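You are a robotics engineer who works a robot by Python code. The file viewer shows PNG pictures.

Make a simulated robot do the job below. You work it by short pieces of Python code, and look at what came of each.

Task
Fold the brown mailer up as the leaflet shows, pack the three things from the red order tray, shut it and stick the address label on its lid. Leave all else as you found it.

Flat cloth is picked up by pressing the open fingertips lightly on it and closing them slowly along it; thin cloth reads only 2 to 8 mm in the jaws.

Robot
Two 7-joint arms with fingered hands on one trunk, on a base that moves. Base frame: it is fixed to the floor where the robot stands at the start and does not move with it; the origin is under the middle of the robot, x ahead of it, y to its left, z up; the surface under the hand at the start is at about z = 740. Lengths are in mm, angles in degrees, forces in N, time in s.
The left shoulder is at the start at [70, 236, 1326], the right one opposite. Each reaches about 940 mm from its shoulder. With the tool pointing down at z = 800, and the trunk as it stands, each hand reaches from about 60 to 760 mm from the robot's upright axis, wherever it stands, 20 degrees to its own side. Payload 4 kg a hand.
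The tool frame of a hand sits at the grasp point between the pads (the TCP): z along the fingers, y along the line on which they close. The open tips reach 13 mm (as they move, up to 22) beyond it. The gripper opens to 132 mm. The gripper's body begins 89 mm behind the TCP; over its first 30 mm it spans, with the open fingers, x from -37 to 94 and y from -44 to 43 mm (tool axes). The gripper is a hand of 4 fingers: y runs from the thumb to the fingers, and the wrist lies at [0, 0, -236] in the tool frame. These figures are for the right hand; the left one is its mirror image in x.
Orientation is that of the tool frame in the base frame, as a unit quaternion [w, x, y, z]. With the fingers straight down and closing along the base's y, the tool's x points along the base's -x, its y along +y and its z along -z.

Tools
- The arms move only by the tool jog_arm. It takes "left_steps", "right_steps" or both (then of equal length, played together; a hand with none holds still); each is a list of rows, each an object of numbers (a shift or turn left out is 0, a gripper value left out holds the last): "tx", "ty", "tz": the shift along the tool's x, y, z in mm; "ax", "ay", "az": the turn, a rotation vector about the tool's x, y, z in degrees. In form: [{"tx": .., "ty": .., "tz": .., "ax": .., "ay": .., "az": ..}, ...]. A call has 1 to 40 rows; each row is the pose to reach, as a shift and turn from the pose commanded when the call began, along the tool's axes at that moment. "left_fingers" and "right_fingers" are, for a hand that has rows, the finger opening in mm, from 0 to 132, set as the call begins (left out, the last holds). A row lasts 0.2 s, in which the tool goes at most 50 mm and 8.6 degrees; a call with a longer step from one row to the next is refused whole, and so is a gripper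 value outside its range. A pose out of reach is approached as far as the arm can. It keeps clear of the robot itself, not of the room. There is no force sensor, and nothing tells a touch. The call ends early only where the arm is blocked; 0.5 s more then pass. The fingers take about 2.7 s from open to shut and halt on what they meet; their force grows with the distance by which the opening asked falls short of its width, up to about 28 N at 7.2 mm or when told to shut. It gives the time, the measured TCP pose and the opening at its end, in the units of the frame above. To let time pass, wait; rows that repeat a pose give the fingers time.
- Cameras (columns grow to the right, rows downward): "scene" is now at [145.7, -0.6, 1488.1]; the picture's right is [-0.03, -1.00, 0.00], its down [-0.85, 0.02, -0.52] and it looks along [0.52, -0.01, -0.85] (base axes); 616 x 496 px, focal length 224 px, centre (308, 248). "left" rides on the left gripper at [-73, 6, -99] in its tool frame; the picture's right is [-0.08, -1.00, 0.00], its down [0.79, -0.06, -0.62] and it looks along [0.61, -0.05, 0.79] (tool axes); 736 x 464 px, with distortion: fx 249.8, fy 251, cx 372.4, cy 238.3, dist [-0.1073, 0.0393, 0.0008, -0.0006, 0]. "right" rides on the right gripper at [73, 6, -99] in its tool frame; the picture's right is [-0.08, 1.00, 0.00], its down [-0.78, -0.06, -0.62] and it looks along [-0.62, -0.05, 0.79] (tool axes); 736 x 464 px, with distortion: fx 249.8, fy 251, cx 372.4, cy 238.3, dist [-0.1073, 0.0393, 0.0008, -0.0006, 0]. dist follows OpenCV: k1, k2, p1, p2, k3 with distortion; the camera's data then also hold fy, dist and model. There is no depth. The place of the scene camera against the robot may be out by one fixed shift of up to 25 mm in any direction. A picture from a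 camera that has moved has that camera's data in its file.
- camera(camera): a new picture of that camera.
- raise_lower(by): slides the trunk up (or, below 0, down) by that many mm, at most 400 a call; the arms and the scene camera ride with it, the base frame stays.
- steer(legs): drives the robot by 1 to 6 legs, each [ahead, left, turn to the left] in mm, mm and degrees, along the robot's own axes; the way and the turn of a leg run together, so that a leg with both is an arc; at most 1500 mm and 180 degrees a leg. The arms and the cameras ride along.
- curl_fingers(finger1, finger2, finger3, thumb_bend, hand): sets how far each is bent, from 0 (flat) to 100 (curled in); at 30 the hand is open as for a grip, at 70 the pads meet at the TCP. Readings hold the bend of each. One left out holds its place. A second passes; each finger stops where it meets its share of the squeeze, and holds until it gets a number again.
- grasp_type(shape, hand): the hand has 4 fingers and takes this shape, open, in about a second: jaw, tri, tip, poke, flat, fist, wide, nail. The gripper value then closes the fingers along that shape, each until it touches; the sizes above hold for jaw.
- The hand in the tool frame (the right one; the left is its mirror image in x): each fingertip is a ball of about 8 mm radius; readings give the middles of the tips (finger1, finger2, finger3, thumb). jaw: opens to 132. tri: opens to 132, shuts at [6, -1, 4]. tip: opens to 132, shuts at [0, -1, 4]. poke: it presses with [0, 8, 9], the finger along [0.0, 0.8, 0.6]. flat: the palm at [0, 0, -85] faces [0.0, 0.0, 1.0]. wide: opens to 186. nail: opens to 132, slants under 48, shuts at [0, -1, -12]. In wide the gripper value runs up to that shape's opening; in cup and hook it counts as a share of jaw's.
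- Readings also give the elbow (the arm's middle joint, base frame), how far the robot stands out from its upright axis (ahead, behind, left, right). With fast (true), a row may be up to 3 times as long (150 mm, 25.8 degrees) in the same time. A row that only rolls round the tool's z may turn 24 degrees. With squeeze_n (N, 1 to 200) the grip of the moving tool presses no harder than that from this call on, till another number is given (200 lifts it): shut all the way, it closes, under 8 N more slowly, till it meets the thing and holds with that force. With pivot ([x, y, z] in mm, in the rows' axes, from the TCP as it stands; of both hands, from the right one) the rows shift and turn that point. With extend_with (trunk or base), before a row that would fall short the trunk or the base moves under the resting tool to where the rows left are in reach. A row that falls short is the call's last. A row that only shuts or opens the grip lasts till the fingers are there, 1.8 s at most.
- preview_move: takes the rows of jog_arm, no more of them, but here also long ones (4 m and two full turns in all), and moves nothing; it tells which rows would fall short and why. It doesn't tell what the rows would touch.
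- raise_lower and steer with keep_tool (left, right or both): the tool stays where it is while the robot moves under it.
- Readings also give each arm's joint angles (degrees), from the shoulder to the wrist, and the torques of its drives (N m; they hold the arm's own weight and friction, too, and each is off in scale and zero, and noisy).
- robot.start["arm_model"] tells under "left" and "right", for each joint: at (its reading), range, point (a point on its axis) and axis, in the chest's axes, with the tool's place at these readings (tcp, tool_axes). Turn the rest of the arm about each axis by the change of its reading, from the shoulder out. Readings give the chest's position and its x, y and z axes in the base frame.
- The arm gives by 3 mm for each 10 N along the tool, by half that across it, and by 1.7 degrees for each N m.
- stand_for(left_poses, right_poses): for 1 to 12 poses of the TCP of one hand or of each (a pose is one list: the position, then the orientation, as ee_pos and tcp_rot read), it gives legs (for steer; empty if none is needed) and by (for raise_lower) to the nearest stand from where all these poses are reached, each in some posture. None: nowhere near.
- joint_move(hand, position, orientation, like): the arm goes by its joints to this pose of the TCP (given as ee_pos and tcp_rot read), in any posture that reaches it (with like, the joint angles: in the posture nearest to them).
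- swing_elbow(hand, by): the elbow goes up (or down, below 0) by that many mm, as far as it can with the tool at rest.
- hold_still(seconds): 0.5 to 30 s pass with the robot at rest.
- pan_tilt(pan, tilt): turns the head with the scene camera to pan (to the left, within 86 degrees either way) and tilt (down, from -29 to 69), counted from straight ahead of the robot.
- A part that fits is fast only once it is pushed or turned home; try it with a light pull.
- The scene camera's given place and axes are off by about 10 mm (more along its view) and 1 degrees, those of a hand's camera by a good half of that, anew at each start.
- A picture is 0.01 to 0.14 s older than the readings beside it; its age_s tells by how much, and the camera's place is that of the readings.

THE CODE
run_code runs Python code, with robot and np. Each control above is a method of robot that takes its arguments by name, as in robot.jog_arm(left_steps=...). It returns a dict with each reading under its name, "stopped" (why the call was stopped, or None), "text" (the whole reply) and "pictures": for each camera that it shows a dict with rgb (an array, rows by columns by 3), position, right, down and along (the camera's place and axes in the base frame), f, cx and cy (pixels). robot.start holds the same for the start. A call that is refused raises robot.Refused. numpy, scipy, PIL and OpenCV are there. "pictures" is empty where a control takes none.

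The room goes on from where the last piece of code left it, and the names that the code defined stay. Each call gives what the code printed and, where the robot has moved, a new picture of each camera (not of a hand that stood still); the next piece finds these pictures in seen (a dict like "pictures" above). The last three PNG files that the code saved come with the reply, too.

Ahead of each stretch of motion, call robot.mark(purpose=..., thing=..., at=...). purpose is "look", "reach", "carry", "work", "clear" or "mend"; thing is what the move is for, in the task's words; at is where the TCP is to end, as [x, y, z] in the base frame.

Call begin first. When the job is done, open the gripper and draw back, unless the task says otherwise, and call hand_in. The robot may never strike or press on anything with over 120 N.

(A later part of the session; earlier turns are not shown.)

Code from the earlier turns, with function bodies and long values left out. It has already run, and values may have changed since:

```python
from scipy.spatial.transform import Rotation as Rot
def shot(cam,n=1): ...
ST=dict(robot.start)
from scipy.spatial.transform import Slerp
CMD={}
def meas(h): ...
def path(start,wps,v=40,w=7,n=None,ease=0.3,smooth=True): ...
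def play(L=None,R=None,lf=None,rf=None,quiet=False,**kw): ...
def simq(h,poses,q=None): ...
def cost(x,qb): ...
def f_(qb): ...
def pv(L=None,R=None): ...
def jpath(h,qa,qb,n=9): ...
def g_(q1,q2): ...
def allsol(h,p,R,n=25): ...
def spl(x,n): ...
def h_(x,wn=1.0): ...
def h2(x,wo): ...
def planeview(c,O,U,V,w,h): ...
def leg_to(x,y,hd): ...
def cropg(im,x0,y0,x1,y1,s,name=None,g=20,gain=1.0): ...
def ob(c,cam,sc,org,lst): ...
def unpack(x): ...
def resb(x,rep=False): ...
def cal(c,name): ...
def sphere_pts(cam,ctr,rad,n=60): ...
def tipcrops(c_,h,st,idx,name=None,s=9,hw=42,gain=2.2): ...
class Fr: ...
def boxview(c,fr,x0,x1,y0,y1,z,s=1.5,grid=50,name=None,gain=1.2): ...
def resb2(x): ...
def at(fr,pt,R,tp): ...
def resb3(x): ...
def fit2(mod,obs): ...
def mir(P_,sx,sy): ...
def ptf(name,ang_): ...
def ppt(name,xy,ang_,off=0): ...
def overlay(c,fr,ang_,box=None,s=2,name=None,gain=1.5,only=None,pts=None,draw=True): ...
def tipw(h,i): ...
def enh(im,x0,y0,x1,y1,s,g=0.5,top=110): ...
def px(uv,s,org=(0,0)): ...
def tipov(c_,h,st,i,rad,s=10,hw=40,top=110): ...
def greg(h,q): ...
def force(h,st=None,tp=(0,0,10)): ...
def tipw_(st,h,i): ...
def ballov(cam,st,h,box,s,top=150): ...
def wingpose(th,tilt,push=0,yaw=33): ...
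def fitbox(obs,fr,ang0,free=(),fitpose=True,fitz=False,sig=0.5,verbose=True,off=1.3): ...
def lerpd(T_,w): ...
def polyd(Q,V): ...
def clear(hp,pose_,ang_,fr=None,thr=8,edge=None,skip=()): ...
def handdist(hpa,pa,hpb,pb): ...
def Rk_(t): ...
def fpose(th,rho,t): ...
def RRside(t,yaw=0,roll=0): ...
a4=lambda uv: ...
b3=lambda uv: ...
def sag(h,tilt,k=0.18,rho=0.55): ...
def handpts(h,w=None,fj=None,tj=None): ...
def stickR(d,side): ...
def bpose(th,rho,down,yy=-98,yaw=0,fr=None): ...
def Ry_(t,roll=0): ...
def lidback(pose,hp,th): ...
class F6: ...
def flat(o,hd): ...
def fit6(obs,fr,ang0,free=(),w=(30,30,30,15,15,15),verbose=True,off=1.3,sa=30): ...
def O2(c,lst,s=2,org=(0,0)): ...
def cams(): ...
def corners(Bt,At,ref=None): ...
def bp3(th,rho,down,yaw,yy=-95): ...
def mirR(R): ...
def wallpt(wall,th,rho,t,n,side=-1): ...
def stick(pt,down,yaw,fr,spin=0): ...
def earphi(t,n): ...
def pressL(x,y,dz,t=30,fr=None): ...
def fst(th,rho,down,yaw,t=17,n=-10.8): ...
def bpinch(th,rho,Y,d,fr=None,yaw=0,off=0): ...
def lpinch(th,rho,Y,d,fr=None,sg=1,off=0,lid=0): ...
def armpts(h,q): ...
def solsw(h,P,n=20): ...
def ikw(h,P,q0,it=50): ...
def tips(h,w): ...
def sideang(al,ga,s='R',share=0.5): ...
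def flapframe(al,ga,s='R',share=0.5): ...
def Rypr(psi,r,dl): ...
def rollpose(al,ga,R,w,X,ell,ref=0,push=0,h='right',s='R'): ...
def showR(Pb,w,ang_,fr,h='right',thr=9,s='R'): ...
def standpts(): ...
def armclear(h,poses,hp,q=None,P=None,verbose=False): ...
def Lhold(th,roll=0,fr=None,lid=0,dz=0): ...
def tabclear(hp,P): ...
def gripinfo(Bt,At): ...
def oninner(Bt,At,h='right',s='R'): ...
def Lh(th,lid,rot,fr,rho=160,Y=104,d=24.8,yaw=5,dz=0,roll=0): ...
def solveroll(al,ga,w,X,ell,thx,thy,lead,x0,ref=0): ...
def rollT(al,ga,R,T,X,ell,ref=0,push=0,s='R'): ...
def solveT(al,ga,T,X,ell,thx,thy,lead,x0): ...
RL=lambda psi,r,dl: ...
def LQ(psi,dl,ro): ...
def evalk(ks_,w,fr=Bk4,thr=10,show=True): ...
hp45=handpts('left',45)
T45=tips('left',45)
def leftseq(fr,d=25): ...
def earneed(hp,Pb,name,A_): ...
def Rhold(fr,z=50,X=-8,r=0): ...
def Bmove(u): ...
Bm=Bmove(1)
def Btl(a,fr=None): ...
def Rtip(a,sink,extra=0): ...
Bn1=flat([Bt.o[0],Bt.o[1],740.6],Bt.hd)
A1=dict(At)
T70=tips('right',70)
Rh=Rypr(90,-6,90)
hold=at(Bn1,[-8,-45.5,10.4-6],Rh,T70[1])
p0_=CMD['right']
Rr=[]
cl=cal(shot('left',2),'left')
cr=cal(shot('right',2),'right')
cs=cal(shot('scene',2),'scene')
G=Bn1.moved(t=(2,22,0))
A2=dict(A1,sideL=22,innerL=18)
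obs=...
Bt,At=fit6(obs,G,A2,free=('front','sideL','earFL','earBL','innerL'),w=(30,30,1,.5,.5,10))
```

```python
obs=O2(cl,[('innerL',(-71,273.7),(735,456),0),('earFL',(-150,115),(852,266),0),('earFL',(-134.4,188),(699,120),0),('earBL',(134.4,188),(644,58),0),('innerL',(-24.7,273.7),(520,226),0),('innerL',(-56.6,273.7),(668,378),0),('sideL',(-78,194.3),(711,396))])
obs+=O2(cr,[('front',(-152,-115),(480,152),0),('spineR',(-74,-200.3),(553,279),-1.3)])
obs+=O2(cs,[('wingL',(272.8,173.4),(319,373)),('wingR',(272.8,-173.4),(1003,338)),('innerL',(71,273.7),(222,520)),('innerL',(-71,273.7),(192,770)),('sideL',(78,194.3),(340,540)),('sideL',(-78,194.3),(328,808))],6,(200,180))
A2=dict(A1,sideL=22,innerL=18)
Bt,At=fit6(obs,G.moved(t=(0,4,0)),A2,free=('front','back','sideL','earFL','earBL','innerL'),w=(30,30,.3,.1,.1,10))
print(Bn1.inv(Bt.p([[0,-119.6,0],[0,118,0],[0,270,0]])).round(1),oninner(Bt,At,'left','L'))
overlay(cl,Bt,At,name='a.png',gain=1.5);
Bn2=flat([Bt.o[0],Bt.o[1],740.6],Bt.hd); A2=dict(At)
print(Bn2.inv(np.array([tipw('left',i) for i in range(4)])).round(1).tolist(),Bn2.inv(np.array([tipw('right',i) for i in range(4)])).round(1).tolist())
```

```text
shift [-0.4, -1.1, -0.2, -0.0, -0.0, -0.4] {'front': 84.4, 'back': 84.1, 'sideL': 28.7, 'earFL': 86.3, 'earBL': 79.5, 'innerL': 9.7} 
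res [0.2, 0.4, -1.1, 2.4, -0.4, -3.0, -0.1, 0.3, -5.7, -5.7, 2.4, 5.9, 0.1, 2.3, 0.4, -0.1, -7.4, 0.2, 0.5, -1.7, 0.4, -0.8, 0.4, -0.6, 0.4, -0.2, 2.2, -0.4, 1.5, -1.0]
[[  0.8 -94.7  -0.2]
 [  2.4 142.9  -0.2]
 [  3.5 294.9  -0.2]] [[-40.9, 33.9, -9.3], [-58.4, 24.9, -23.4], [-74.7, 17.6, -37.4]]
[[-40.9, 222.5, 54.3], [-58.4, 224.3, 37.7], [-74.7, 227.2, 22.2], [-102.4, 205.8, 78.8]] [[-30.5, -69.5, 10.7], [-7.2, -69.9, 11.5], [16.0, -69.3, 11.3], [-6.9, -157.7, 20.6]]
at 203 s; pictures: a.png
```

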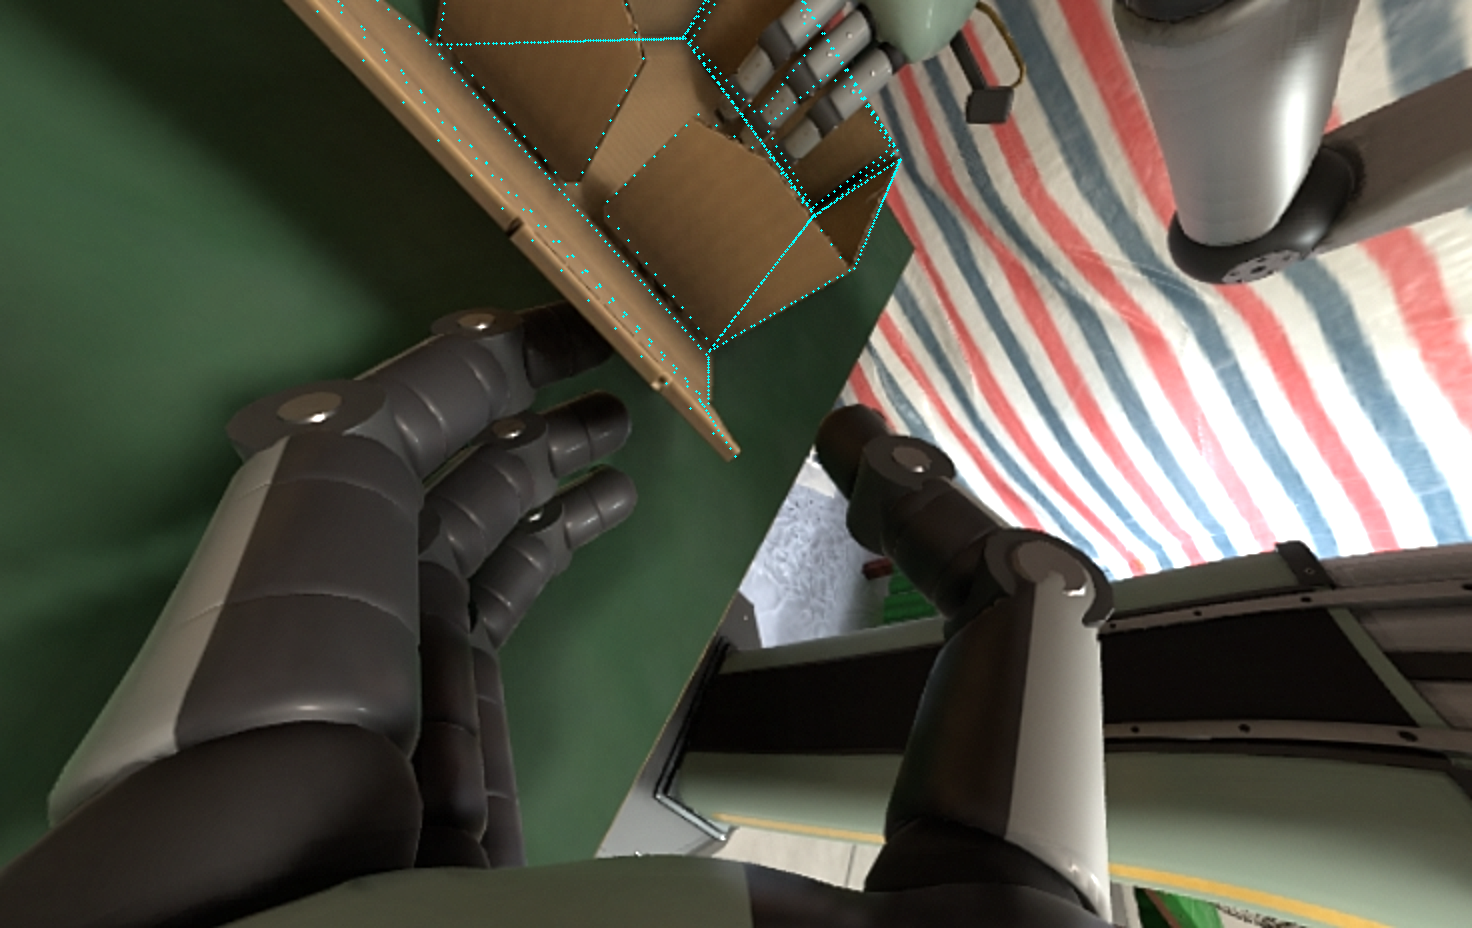

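```python
AL=dict(A2,earFL=84,earBL=82)
KS1=[(40,10,-8,20,-18,-39,35),(54,12,-8,24,6,-37,36),(68,15,-8,30,26,-35,37),(82,18,-6,38,44,-34,38),(90,25,-4,46,60,-33,39),(90,48,-2,57,77,-33,40)]
w1=evalk(KS1,45,Bn2); Lr=path(CMD['left'],w1,v=14,w=8.2)
print(len(Lr),pv(Lr),simq('left',Lr),armclear('left',Lr,hp45)[0])
robot.mark(purpose='work',thing='brown mailer: raise the left side wall',at=[float(x) for x in Lr[-1][0]])
r=play(Lr); print(Bm.R.T@force('right')[0],Bm.R.T@force('left')[0],ST['left_fingertips'])
cl=cal(shot('left',2),'left'); cr=cal(shot('right',2),'right'); A3=dict(A2,earFL=90,earBL=90,**sideang(90,48,'L'))
overlay(cl,Bn2,A3,name='a.png',gain=1.5);
```

```text
40 10 [[-39, 210, 75], [-47, 217, 55], [-55, 223, 34], [-105, 204, 73]] [ 0. 18. 36.] 26.4 
54 12 [[-37, 189, 97], [-36, 198, 76], [-35, 208, 55], [-98, 194, 71]] [-0. 17. 34.] 47.6 
68 15 [[-35, 162, 113], [-26, 173, 95], [-18, 185, 77], [-84, 181, 73]] [ 0. 14. 27.] 63.1 
82 18 [[-34, 131, 122], [-19, 143, 109], [-4, 155, 95], [-67, 166, 76]] [-0.  9. 19.] 66.1 
90 25 [[-33, 109, 122], [-14, 118, 114], [6, 128, 106], [-47, 156, 78]] [ 0.  5. 11.] 68.8 
90 48 [[-33, 92, 116], [-11, 97, 113], [11, 102, 111], [-27, 149, 82]] [0. 1. 3.] 72.5 
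19 every row is in reach (array([ 36.,  50., -66., 110., -54., -14.,  55.]), 30) (144, 'wrist', 0)
left pos [ 426.5 -328.4  845.8] err [0.3 1.7 3.8] rot err [-0.3  0.2 -0.5] w 44.6 q [ 39.  51. -70. 111. -52. -13.  56.]
[ 0.1  4.8 12.9] [-0.9  2.7  1.9] [[-23.0, 30.5, 4.1], [0.5, 30.3, 5.3], [23.2, 29.7, 4.7], [-0.1, -32.7, 4.8]]
at 208 s; pictures: scene, right, left, a.png
```

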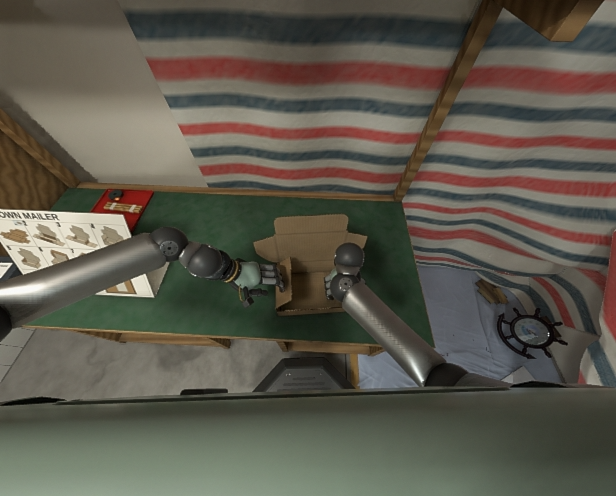

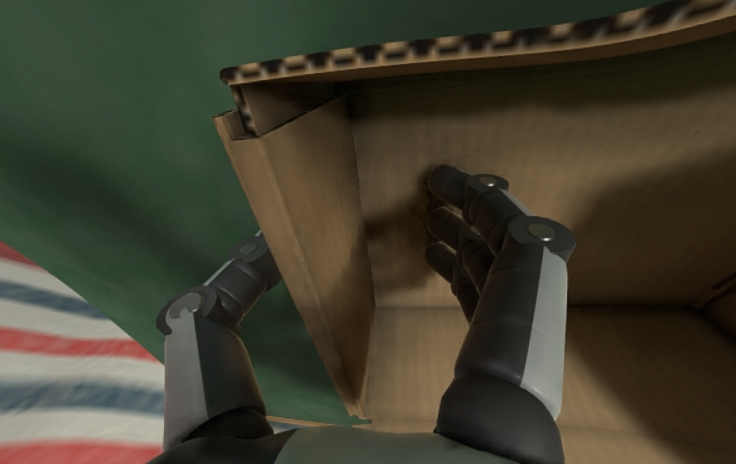

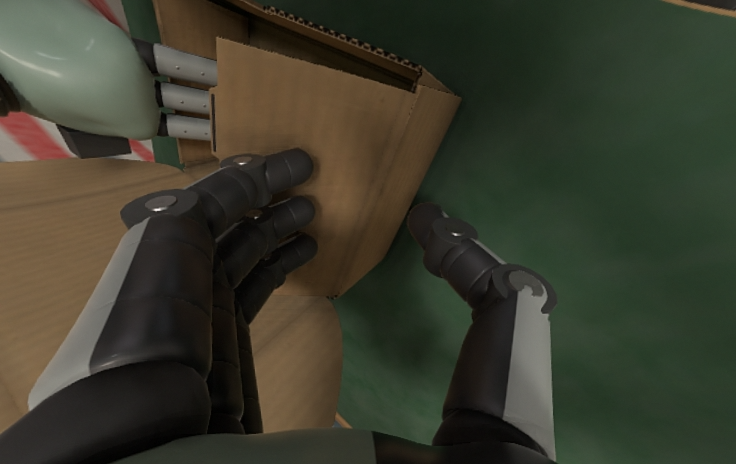

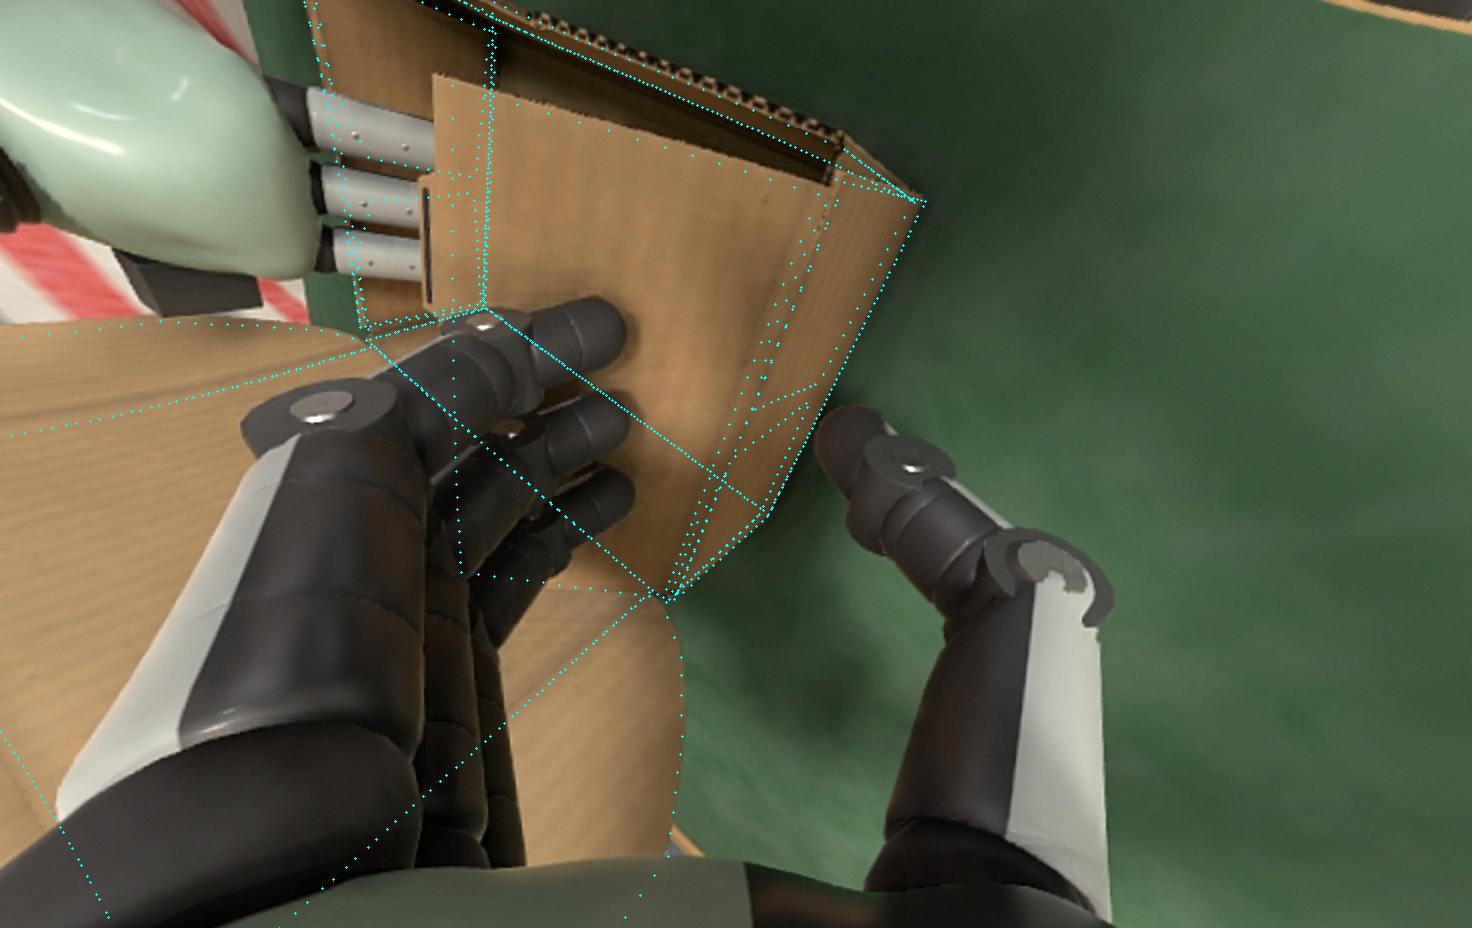

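```python
obs=O2(cl,[('innerL',(-71,273.7),(434,73),-1.3),('innerL',(-74,200.3),(828,184),-1.3),('sideL',(-78,118.3),(922,198),-1.3),('sideL',(78,118.3),(770,516),-1.3),('sideL',(78,194.3),(668,599),-1.3),('front',(-152,115),(843,135),0),('front',(-152,11),(531,15),0),('innerL',(-56.6,273.7),(434,172),-1.3)])
obs+=O2(cr,[('front',(-152,-115),(221,73),0),('spineR',(-74,-200.3),(260,138),-1.3)],1)
Bt,At=fit6(obs,Bn2,A3,free=('front','sideL','innerL'),w=(30,30,.5,.2,.2,10))
print(Bn2.inv(Bt.p([[0,-119.6,0],[0,118,0]])).round(1),oninner(Bt,At,'left','L'))
overlay(cl,Bt,At,box=(180,0,500,320),s=4,name='a.png',gain=1.8);
Bn3=flat([Bt.o[0],Bt.o[1],740.6],Bt.hd); A3=dict(At)
print(Bn3.inv(np.array([tipw('left',i) for i in range(4)])).round(1).tolist(),Bn3.inv(CMD['left'][0]+T45@CMD['left'][1].T).round(1).tolist())
```

```text
shift [-0.4, -0.9, -0.0, 0.1, -0.5, 0.5] {'front': 84.0, 'sideL': 89.6, 'innerL': 15.2} 
res [-0.7, 0.6, -3.2, 0.4, 2.5, -0.3, -0.2, 0.2, 4.9, 0.6, 0.6, 0.0, 1.9, -1.1, 0.7, -0.2, 0.3, 0.2, -8.5, -0.1]
[[   0.7 -120.5   -0.1]
 [  -1.4  117.1    0.1]] [[-31.1, 42.6, -8.3], [-8.4, 36.5, -9.0], [13.5, 30.9, -11.5]]
[[-32.1, 96.1, 121.0], [-9.4, 100.4, 116.9], [12.5, 105.9, 114.2], [-25.1, 151.6, 83.7]] [[-31.8, 93.4, 116.3], [-9.5, 98.3, 113.5], [12.8, 103.2, 110.7], [-24.8, 149.6, 82.0]]
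at 208 s; pictures: a.png
```

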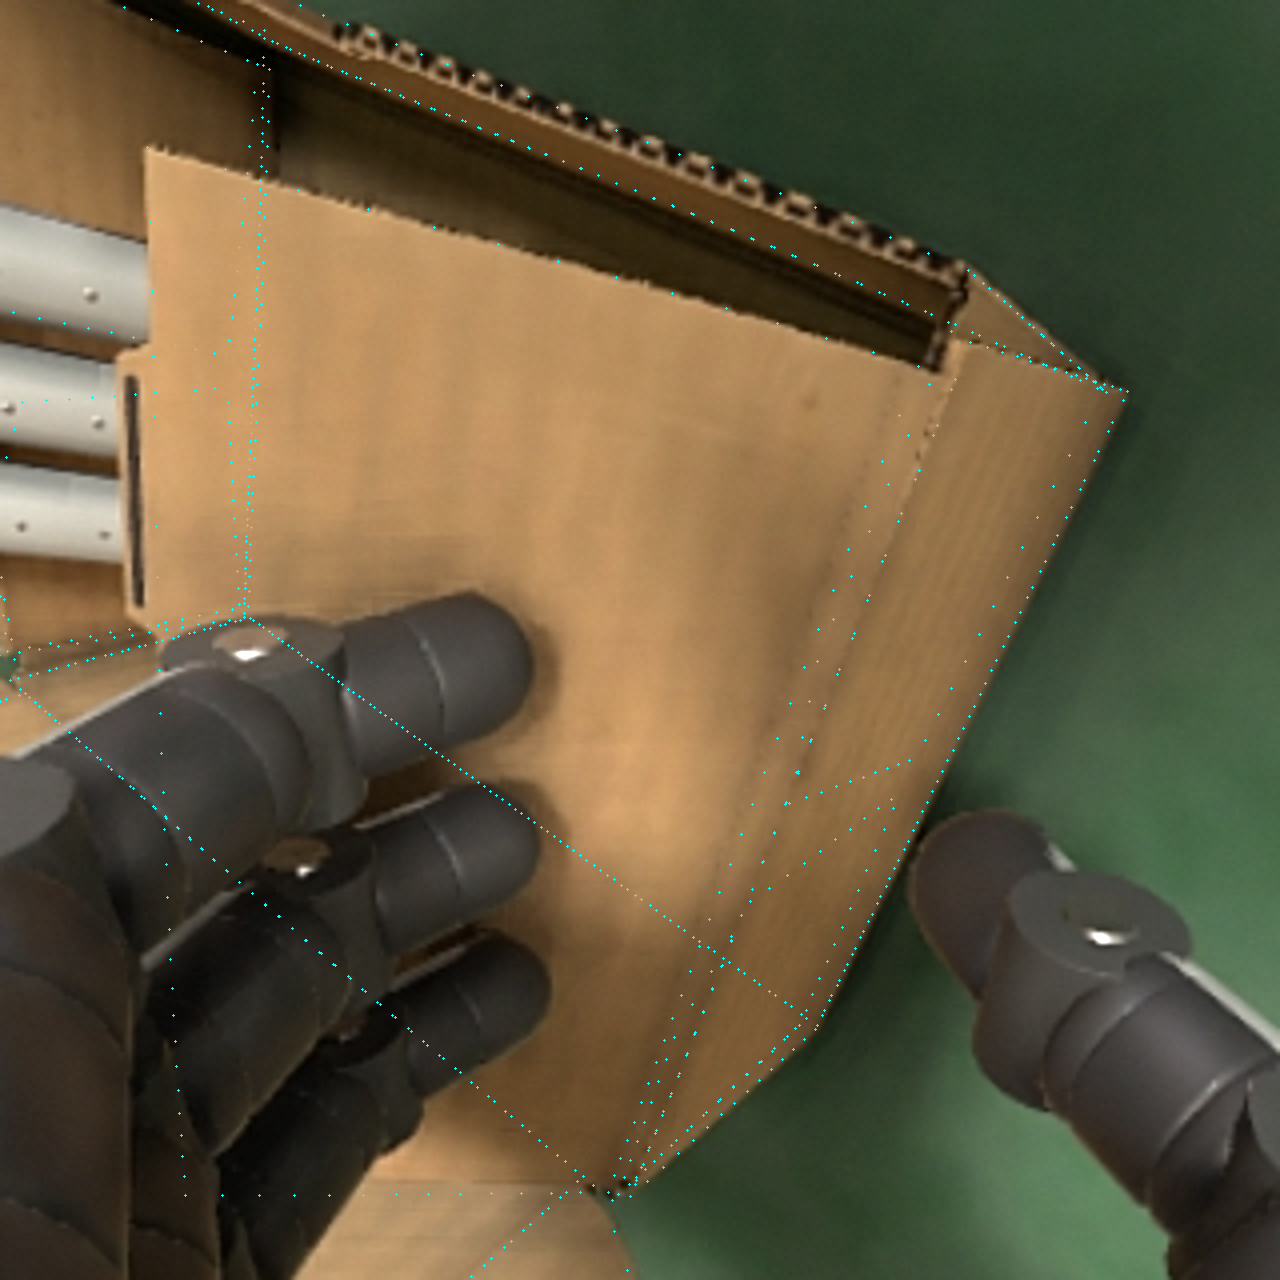

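```python
KS2=[(90,70,0,68,89,-33,41),(90,90,0,78,90,-33,41),(90,110,0,86,90,-33,43),(90,130,0,91,90,-33,48),(90,147,0,93,90,-33,58)]
w2=[(p+Bn3.R@[0,-0.5,-1.5],R) for p,R in evalk(KS2,45,Bn3)]; Lr=path(CMD['left'],w2,v=11,w=7)
print(len(Lr),pv(Lr),simq('left',Lr),handdist(hp45,Lr[-1],handpts('right',70),meas('right')))
robot.mark(purpose='work',thing='brown mailer: roll the left inner flap over the ears',at=[float(x) for x in Lr[-1][0]])
r=play(Lr); print(Bm.R.T@force('right')[0],Bm.R.T@force('left')[0],ST['left_fingertips'],Bn3.inv(np.array([tipw('left',i) for i in range(4)])).round(1).tolist())
cl=cal(shot('left',2),'left'); cr=cal(shot('right',2),'right'); A4=dict(A3,**sideang(90,145,'L'))
overlay(cl,Bn3,A4,name='a.png',gain=1.8);
```

```text
90 70 [[-33, 79, 105], [-10, 80, 105], [13, 80, 105], [-11, 138, 83]] [ 0.  0. -0.] 73.6 sideL:th.0tip 10-, spineL:th.0tip 10-
90 90 [[-33, 73, 91], [-10, 73, 91], [13, 73, 91], [-10, 134, 79]] [0. 0. 0.] 70.0 sideL:th.0tip 5-, spineL:th.0tip 5-
90 110 [[-33, 70, 75], [-10, 70, 75], [13, 70, 75], [-10, 132, 72]] [-0. -0. -0.] 62.5 earFL:th.0tip 7-, sideL:th.0tip 3-, spineL:th.0tip 4-
90 130 [[-33, 70, 56], [-10, 70, 56], [13, 70, 56], [-10, 132, 59]] [-0. -0. -0.] 48.2 earFL:th.0tip 6-, sideL:th.0tip 3-, spineL:th.0 9+
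90 147 [[-33, 73, 35], [-10, 73, 35], [13, 73, 35], [-10, 135, 40]] [0. 0. 0.] 27.5 earFL:th.0tip 9-, sideL:th.0tip 6-
10 every row is in reach (array([  69.,   17., -110.,   92.,  -68.,  -21.,   78.]), 13) wrist/wrist 81
left pos [ 426.4 -353.8  784.7] err [-2.4 -0.   3.6] rot err [-0.3  0.3 -0. ] w 45.0 q [ 62.  19. -99.  93. -76. -28.  76.]
[-0.6  5.7 13.7] [ 1.8 -2.8  3.4] [[-22.8, 31.0, 5.2], [-0.1, 30.9, 6.2], [23.2, 31.6, 5.8], [-0.1, -32.7, 4.8]] [[-35.2, 72.1, 37.6], [-12.5, 72.3, 36.5], [10.8, 71.5, 36.8], [-12.5, 135.7, 40.8]]
at 210 s; pictures: scene, left, a.png
```

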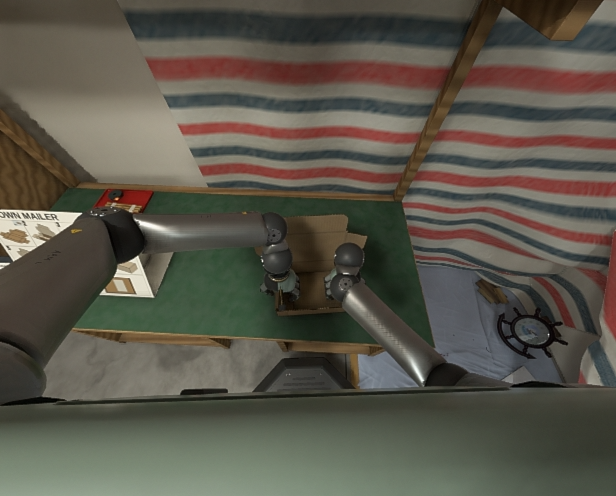

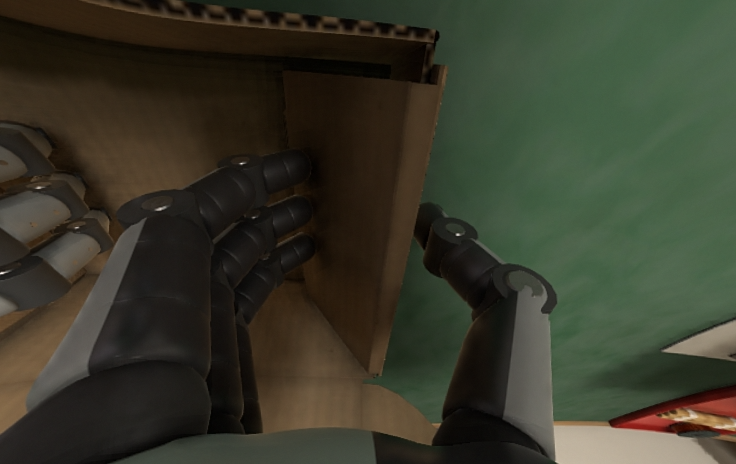

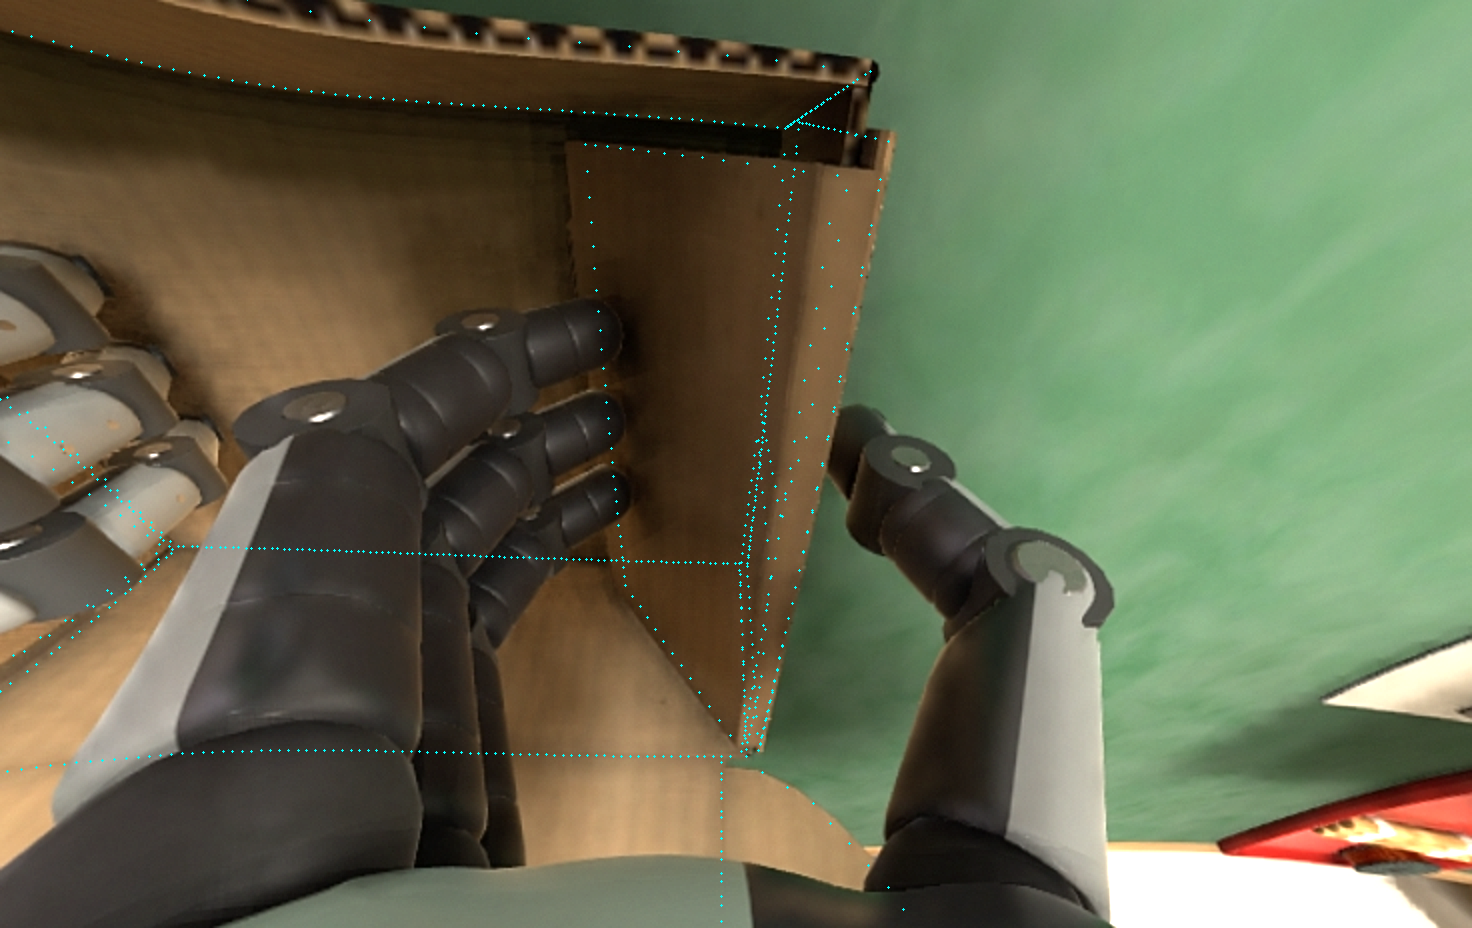

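```python
P0=Bn3.ipose(CMD['left']); print(P0[0]); Rv=LQ(0,91,90)
yc=114.8+0.5
Lr=[Bn3.pose(np.array([-10,P0[0][1]+(yc-1-P0[0][1])*u,P0[0][2]-6*uz]),Rv) for u,uz in ((0.35,0.15),(0.75,0.5),(1,0.85),(1,1),(1,1),(1,1))]
robot.mark(purpose='work',thing='brown mailer: press the left inner flap home',at=[float(x) for x in Lr[-1][0]])
r=play(Lr,lf=0); print(Bm.R.T@force('right')[0],Bm.R.T@force('left')[0],ST['left_fingertips'],Bn3.inv(np.array([tipw('left',i) for i in range(4)])).round(1).tolist())
cl=cal(shot('left',2),'left'); cr=cal(shot('right',2),'right'); A4=dict(A3,**sideang(90,180,'L'))
overlay(cl,Bn3,A4,name='a.png',gain=1.8); overlay(cr,Bn3,A4,name='b.png',gain=1.8);
```

```text
[-10.  103.3  40.5]
left pos [ 429.  -340.1  776.8] err [-1.9  2.9  1.7] rot err [ 0.4  0.3 -0.2] w 23.4 q [  62.   22. -100.   94.  -72.  -27.   73.]
[-0.6  4.6 12.8] [-0.4  1.8 -1.2] [[-23.3, 25.6, 3.3], [-0.4, 25.7, 4.1], [22.4, 25.6, 4.1], [0.5, -9.5, 2.3]] [[-35.9, 91.3, 32.4], [-13.0, 91.2, 31.5], [9.8, 91.2, 31.4], [-12.0, 126.3, 34.1]]
at 213 s; pictures: scene, right, left, a.png, b.png
```

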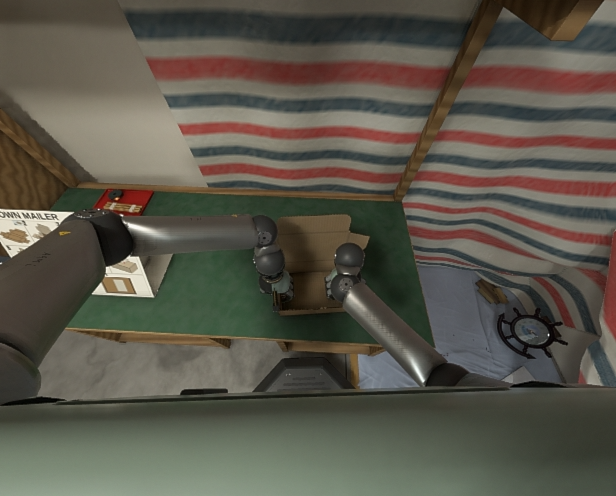

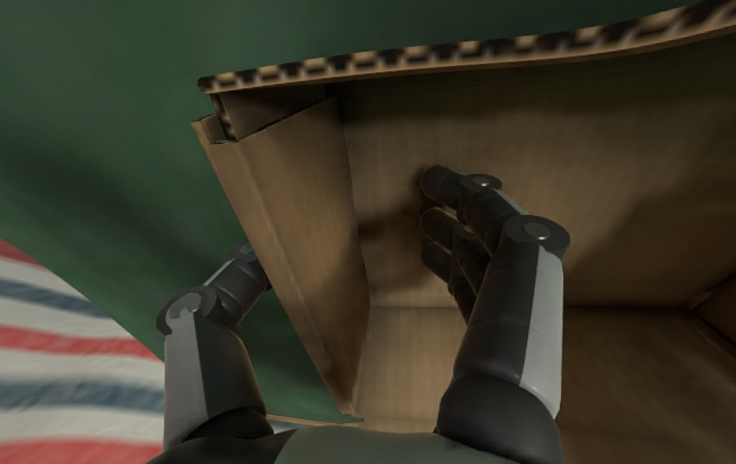

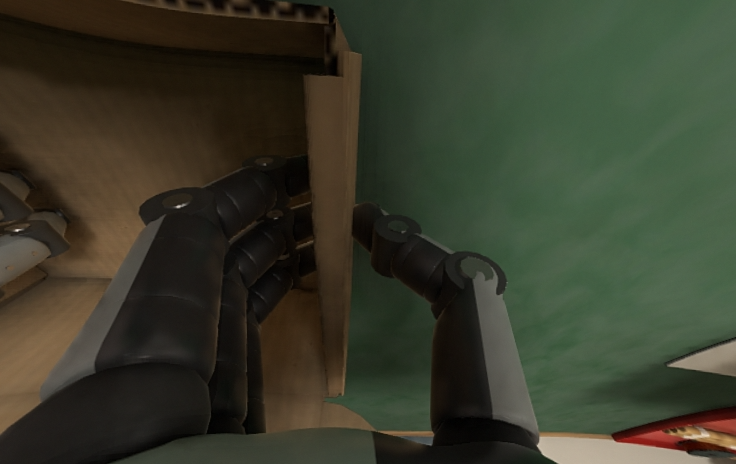

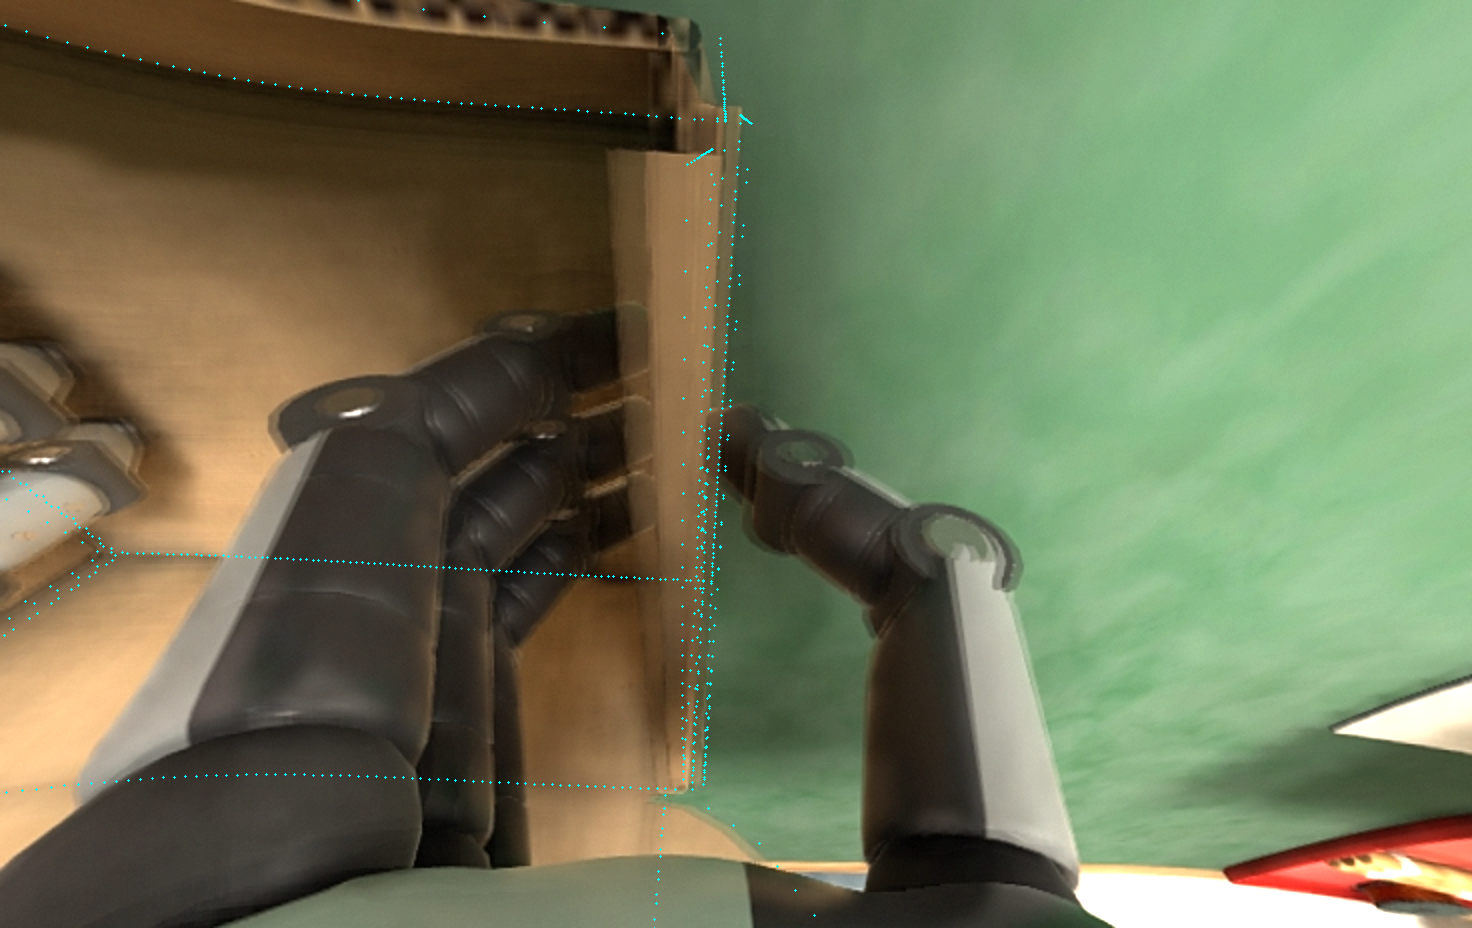

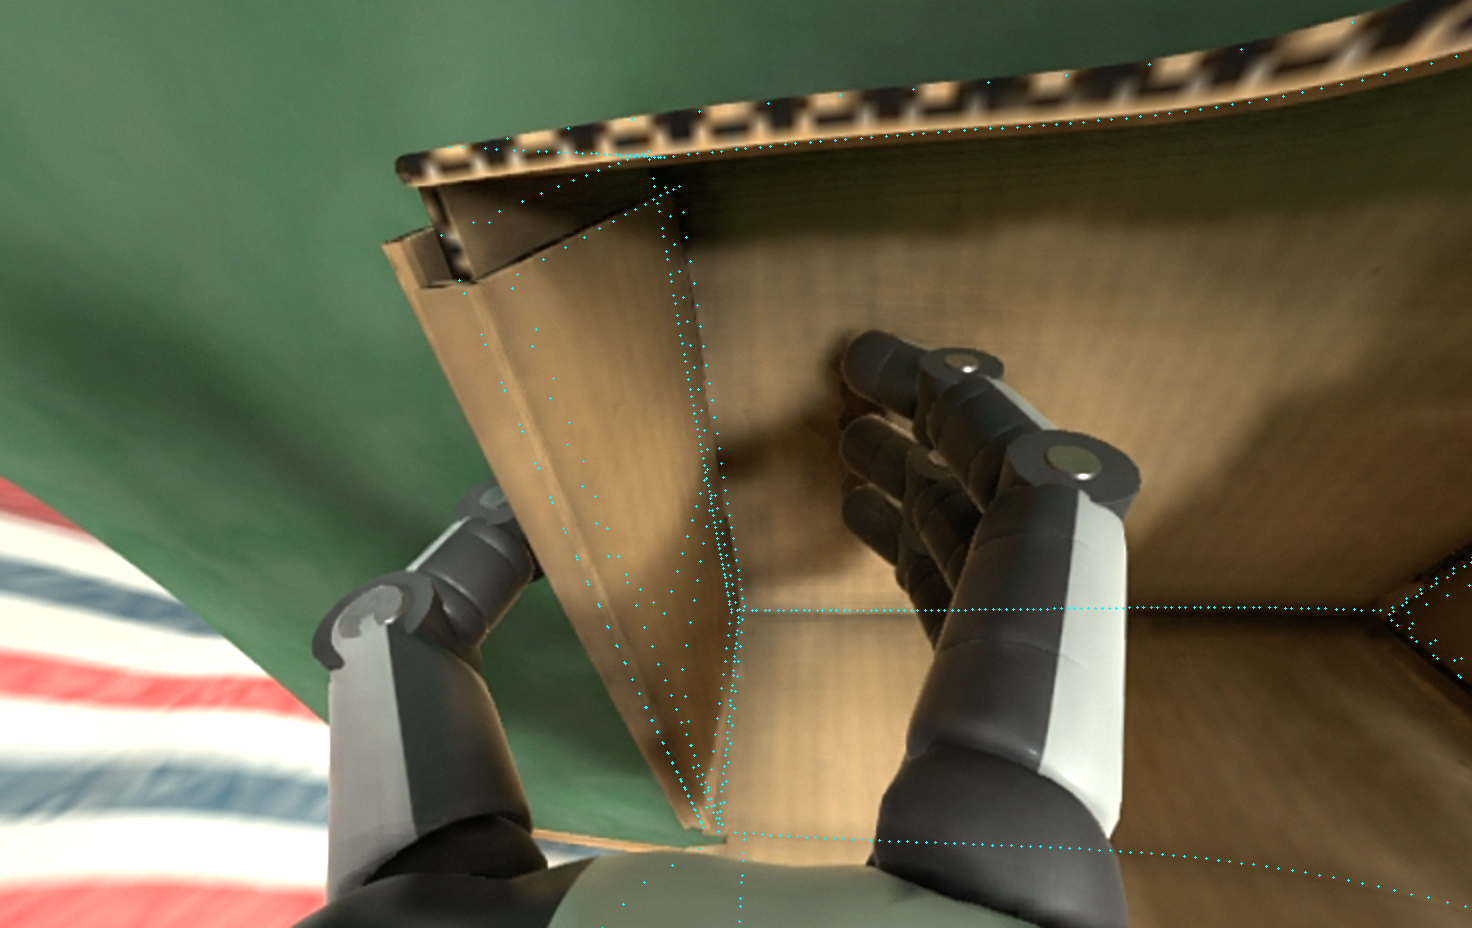

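```python
r=robot.preview_move(left_steps=[{'tx':0}]); print({k:v for k,v in r.items() if k not in('pictures','text')})
cl=cal(shot('left',3),'left'); cr=cal(shot('right',3),'right'); cs=cal(shot('scene',3),'scene')
overlay(cl,Bn3,A4,box=(150,0,500,420),s=3,name='a.png',gain=2.2,draw=False); overlay(cr,Bn3,A4,box=(560,150,736,400),s=5,name='b.png',gain=2.5);  overlay(cs,Bn3,A4,box=(240,240,380,330),s=9,name='c.png',gain=1.5,draw=False);
```

```text
{'stopped': None, 'every row is in reach': '', 'left fingertips at the last pose, as now bent (base frame)': [[404.0, -356.0, 774.0], [427.0, -361.0, 774.0], [449.0, -365.0, 774.0], [431.0, -339.0, 777.0]]}
at 213 s; pictures: scene, a.png, b.png, c.png
```

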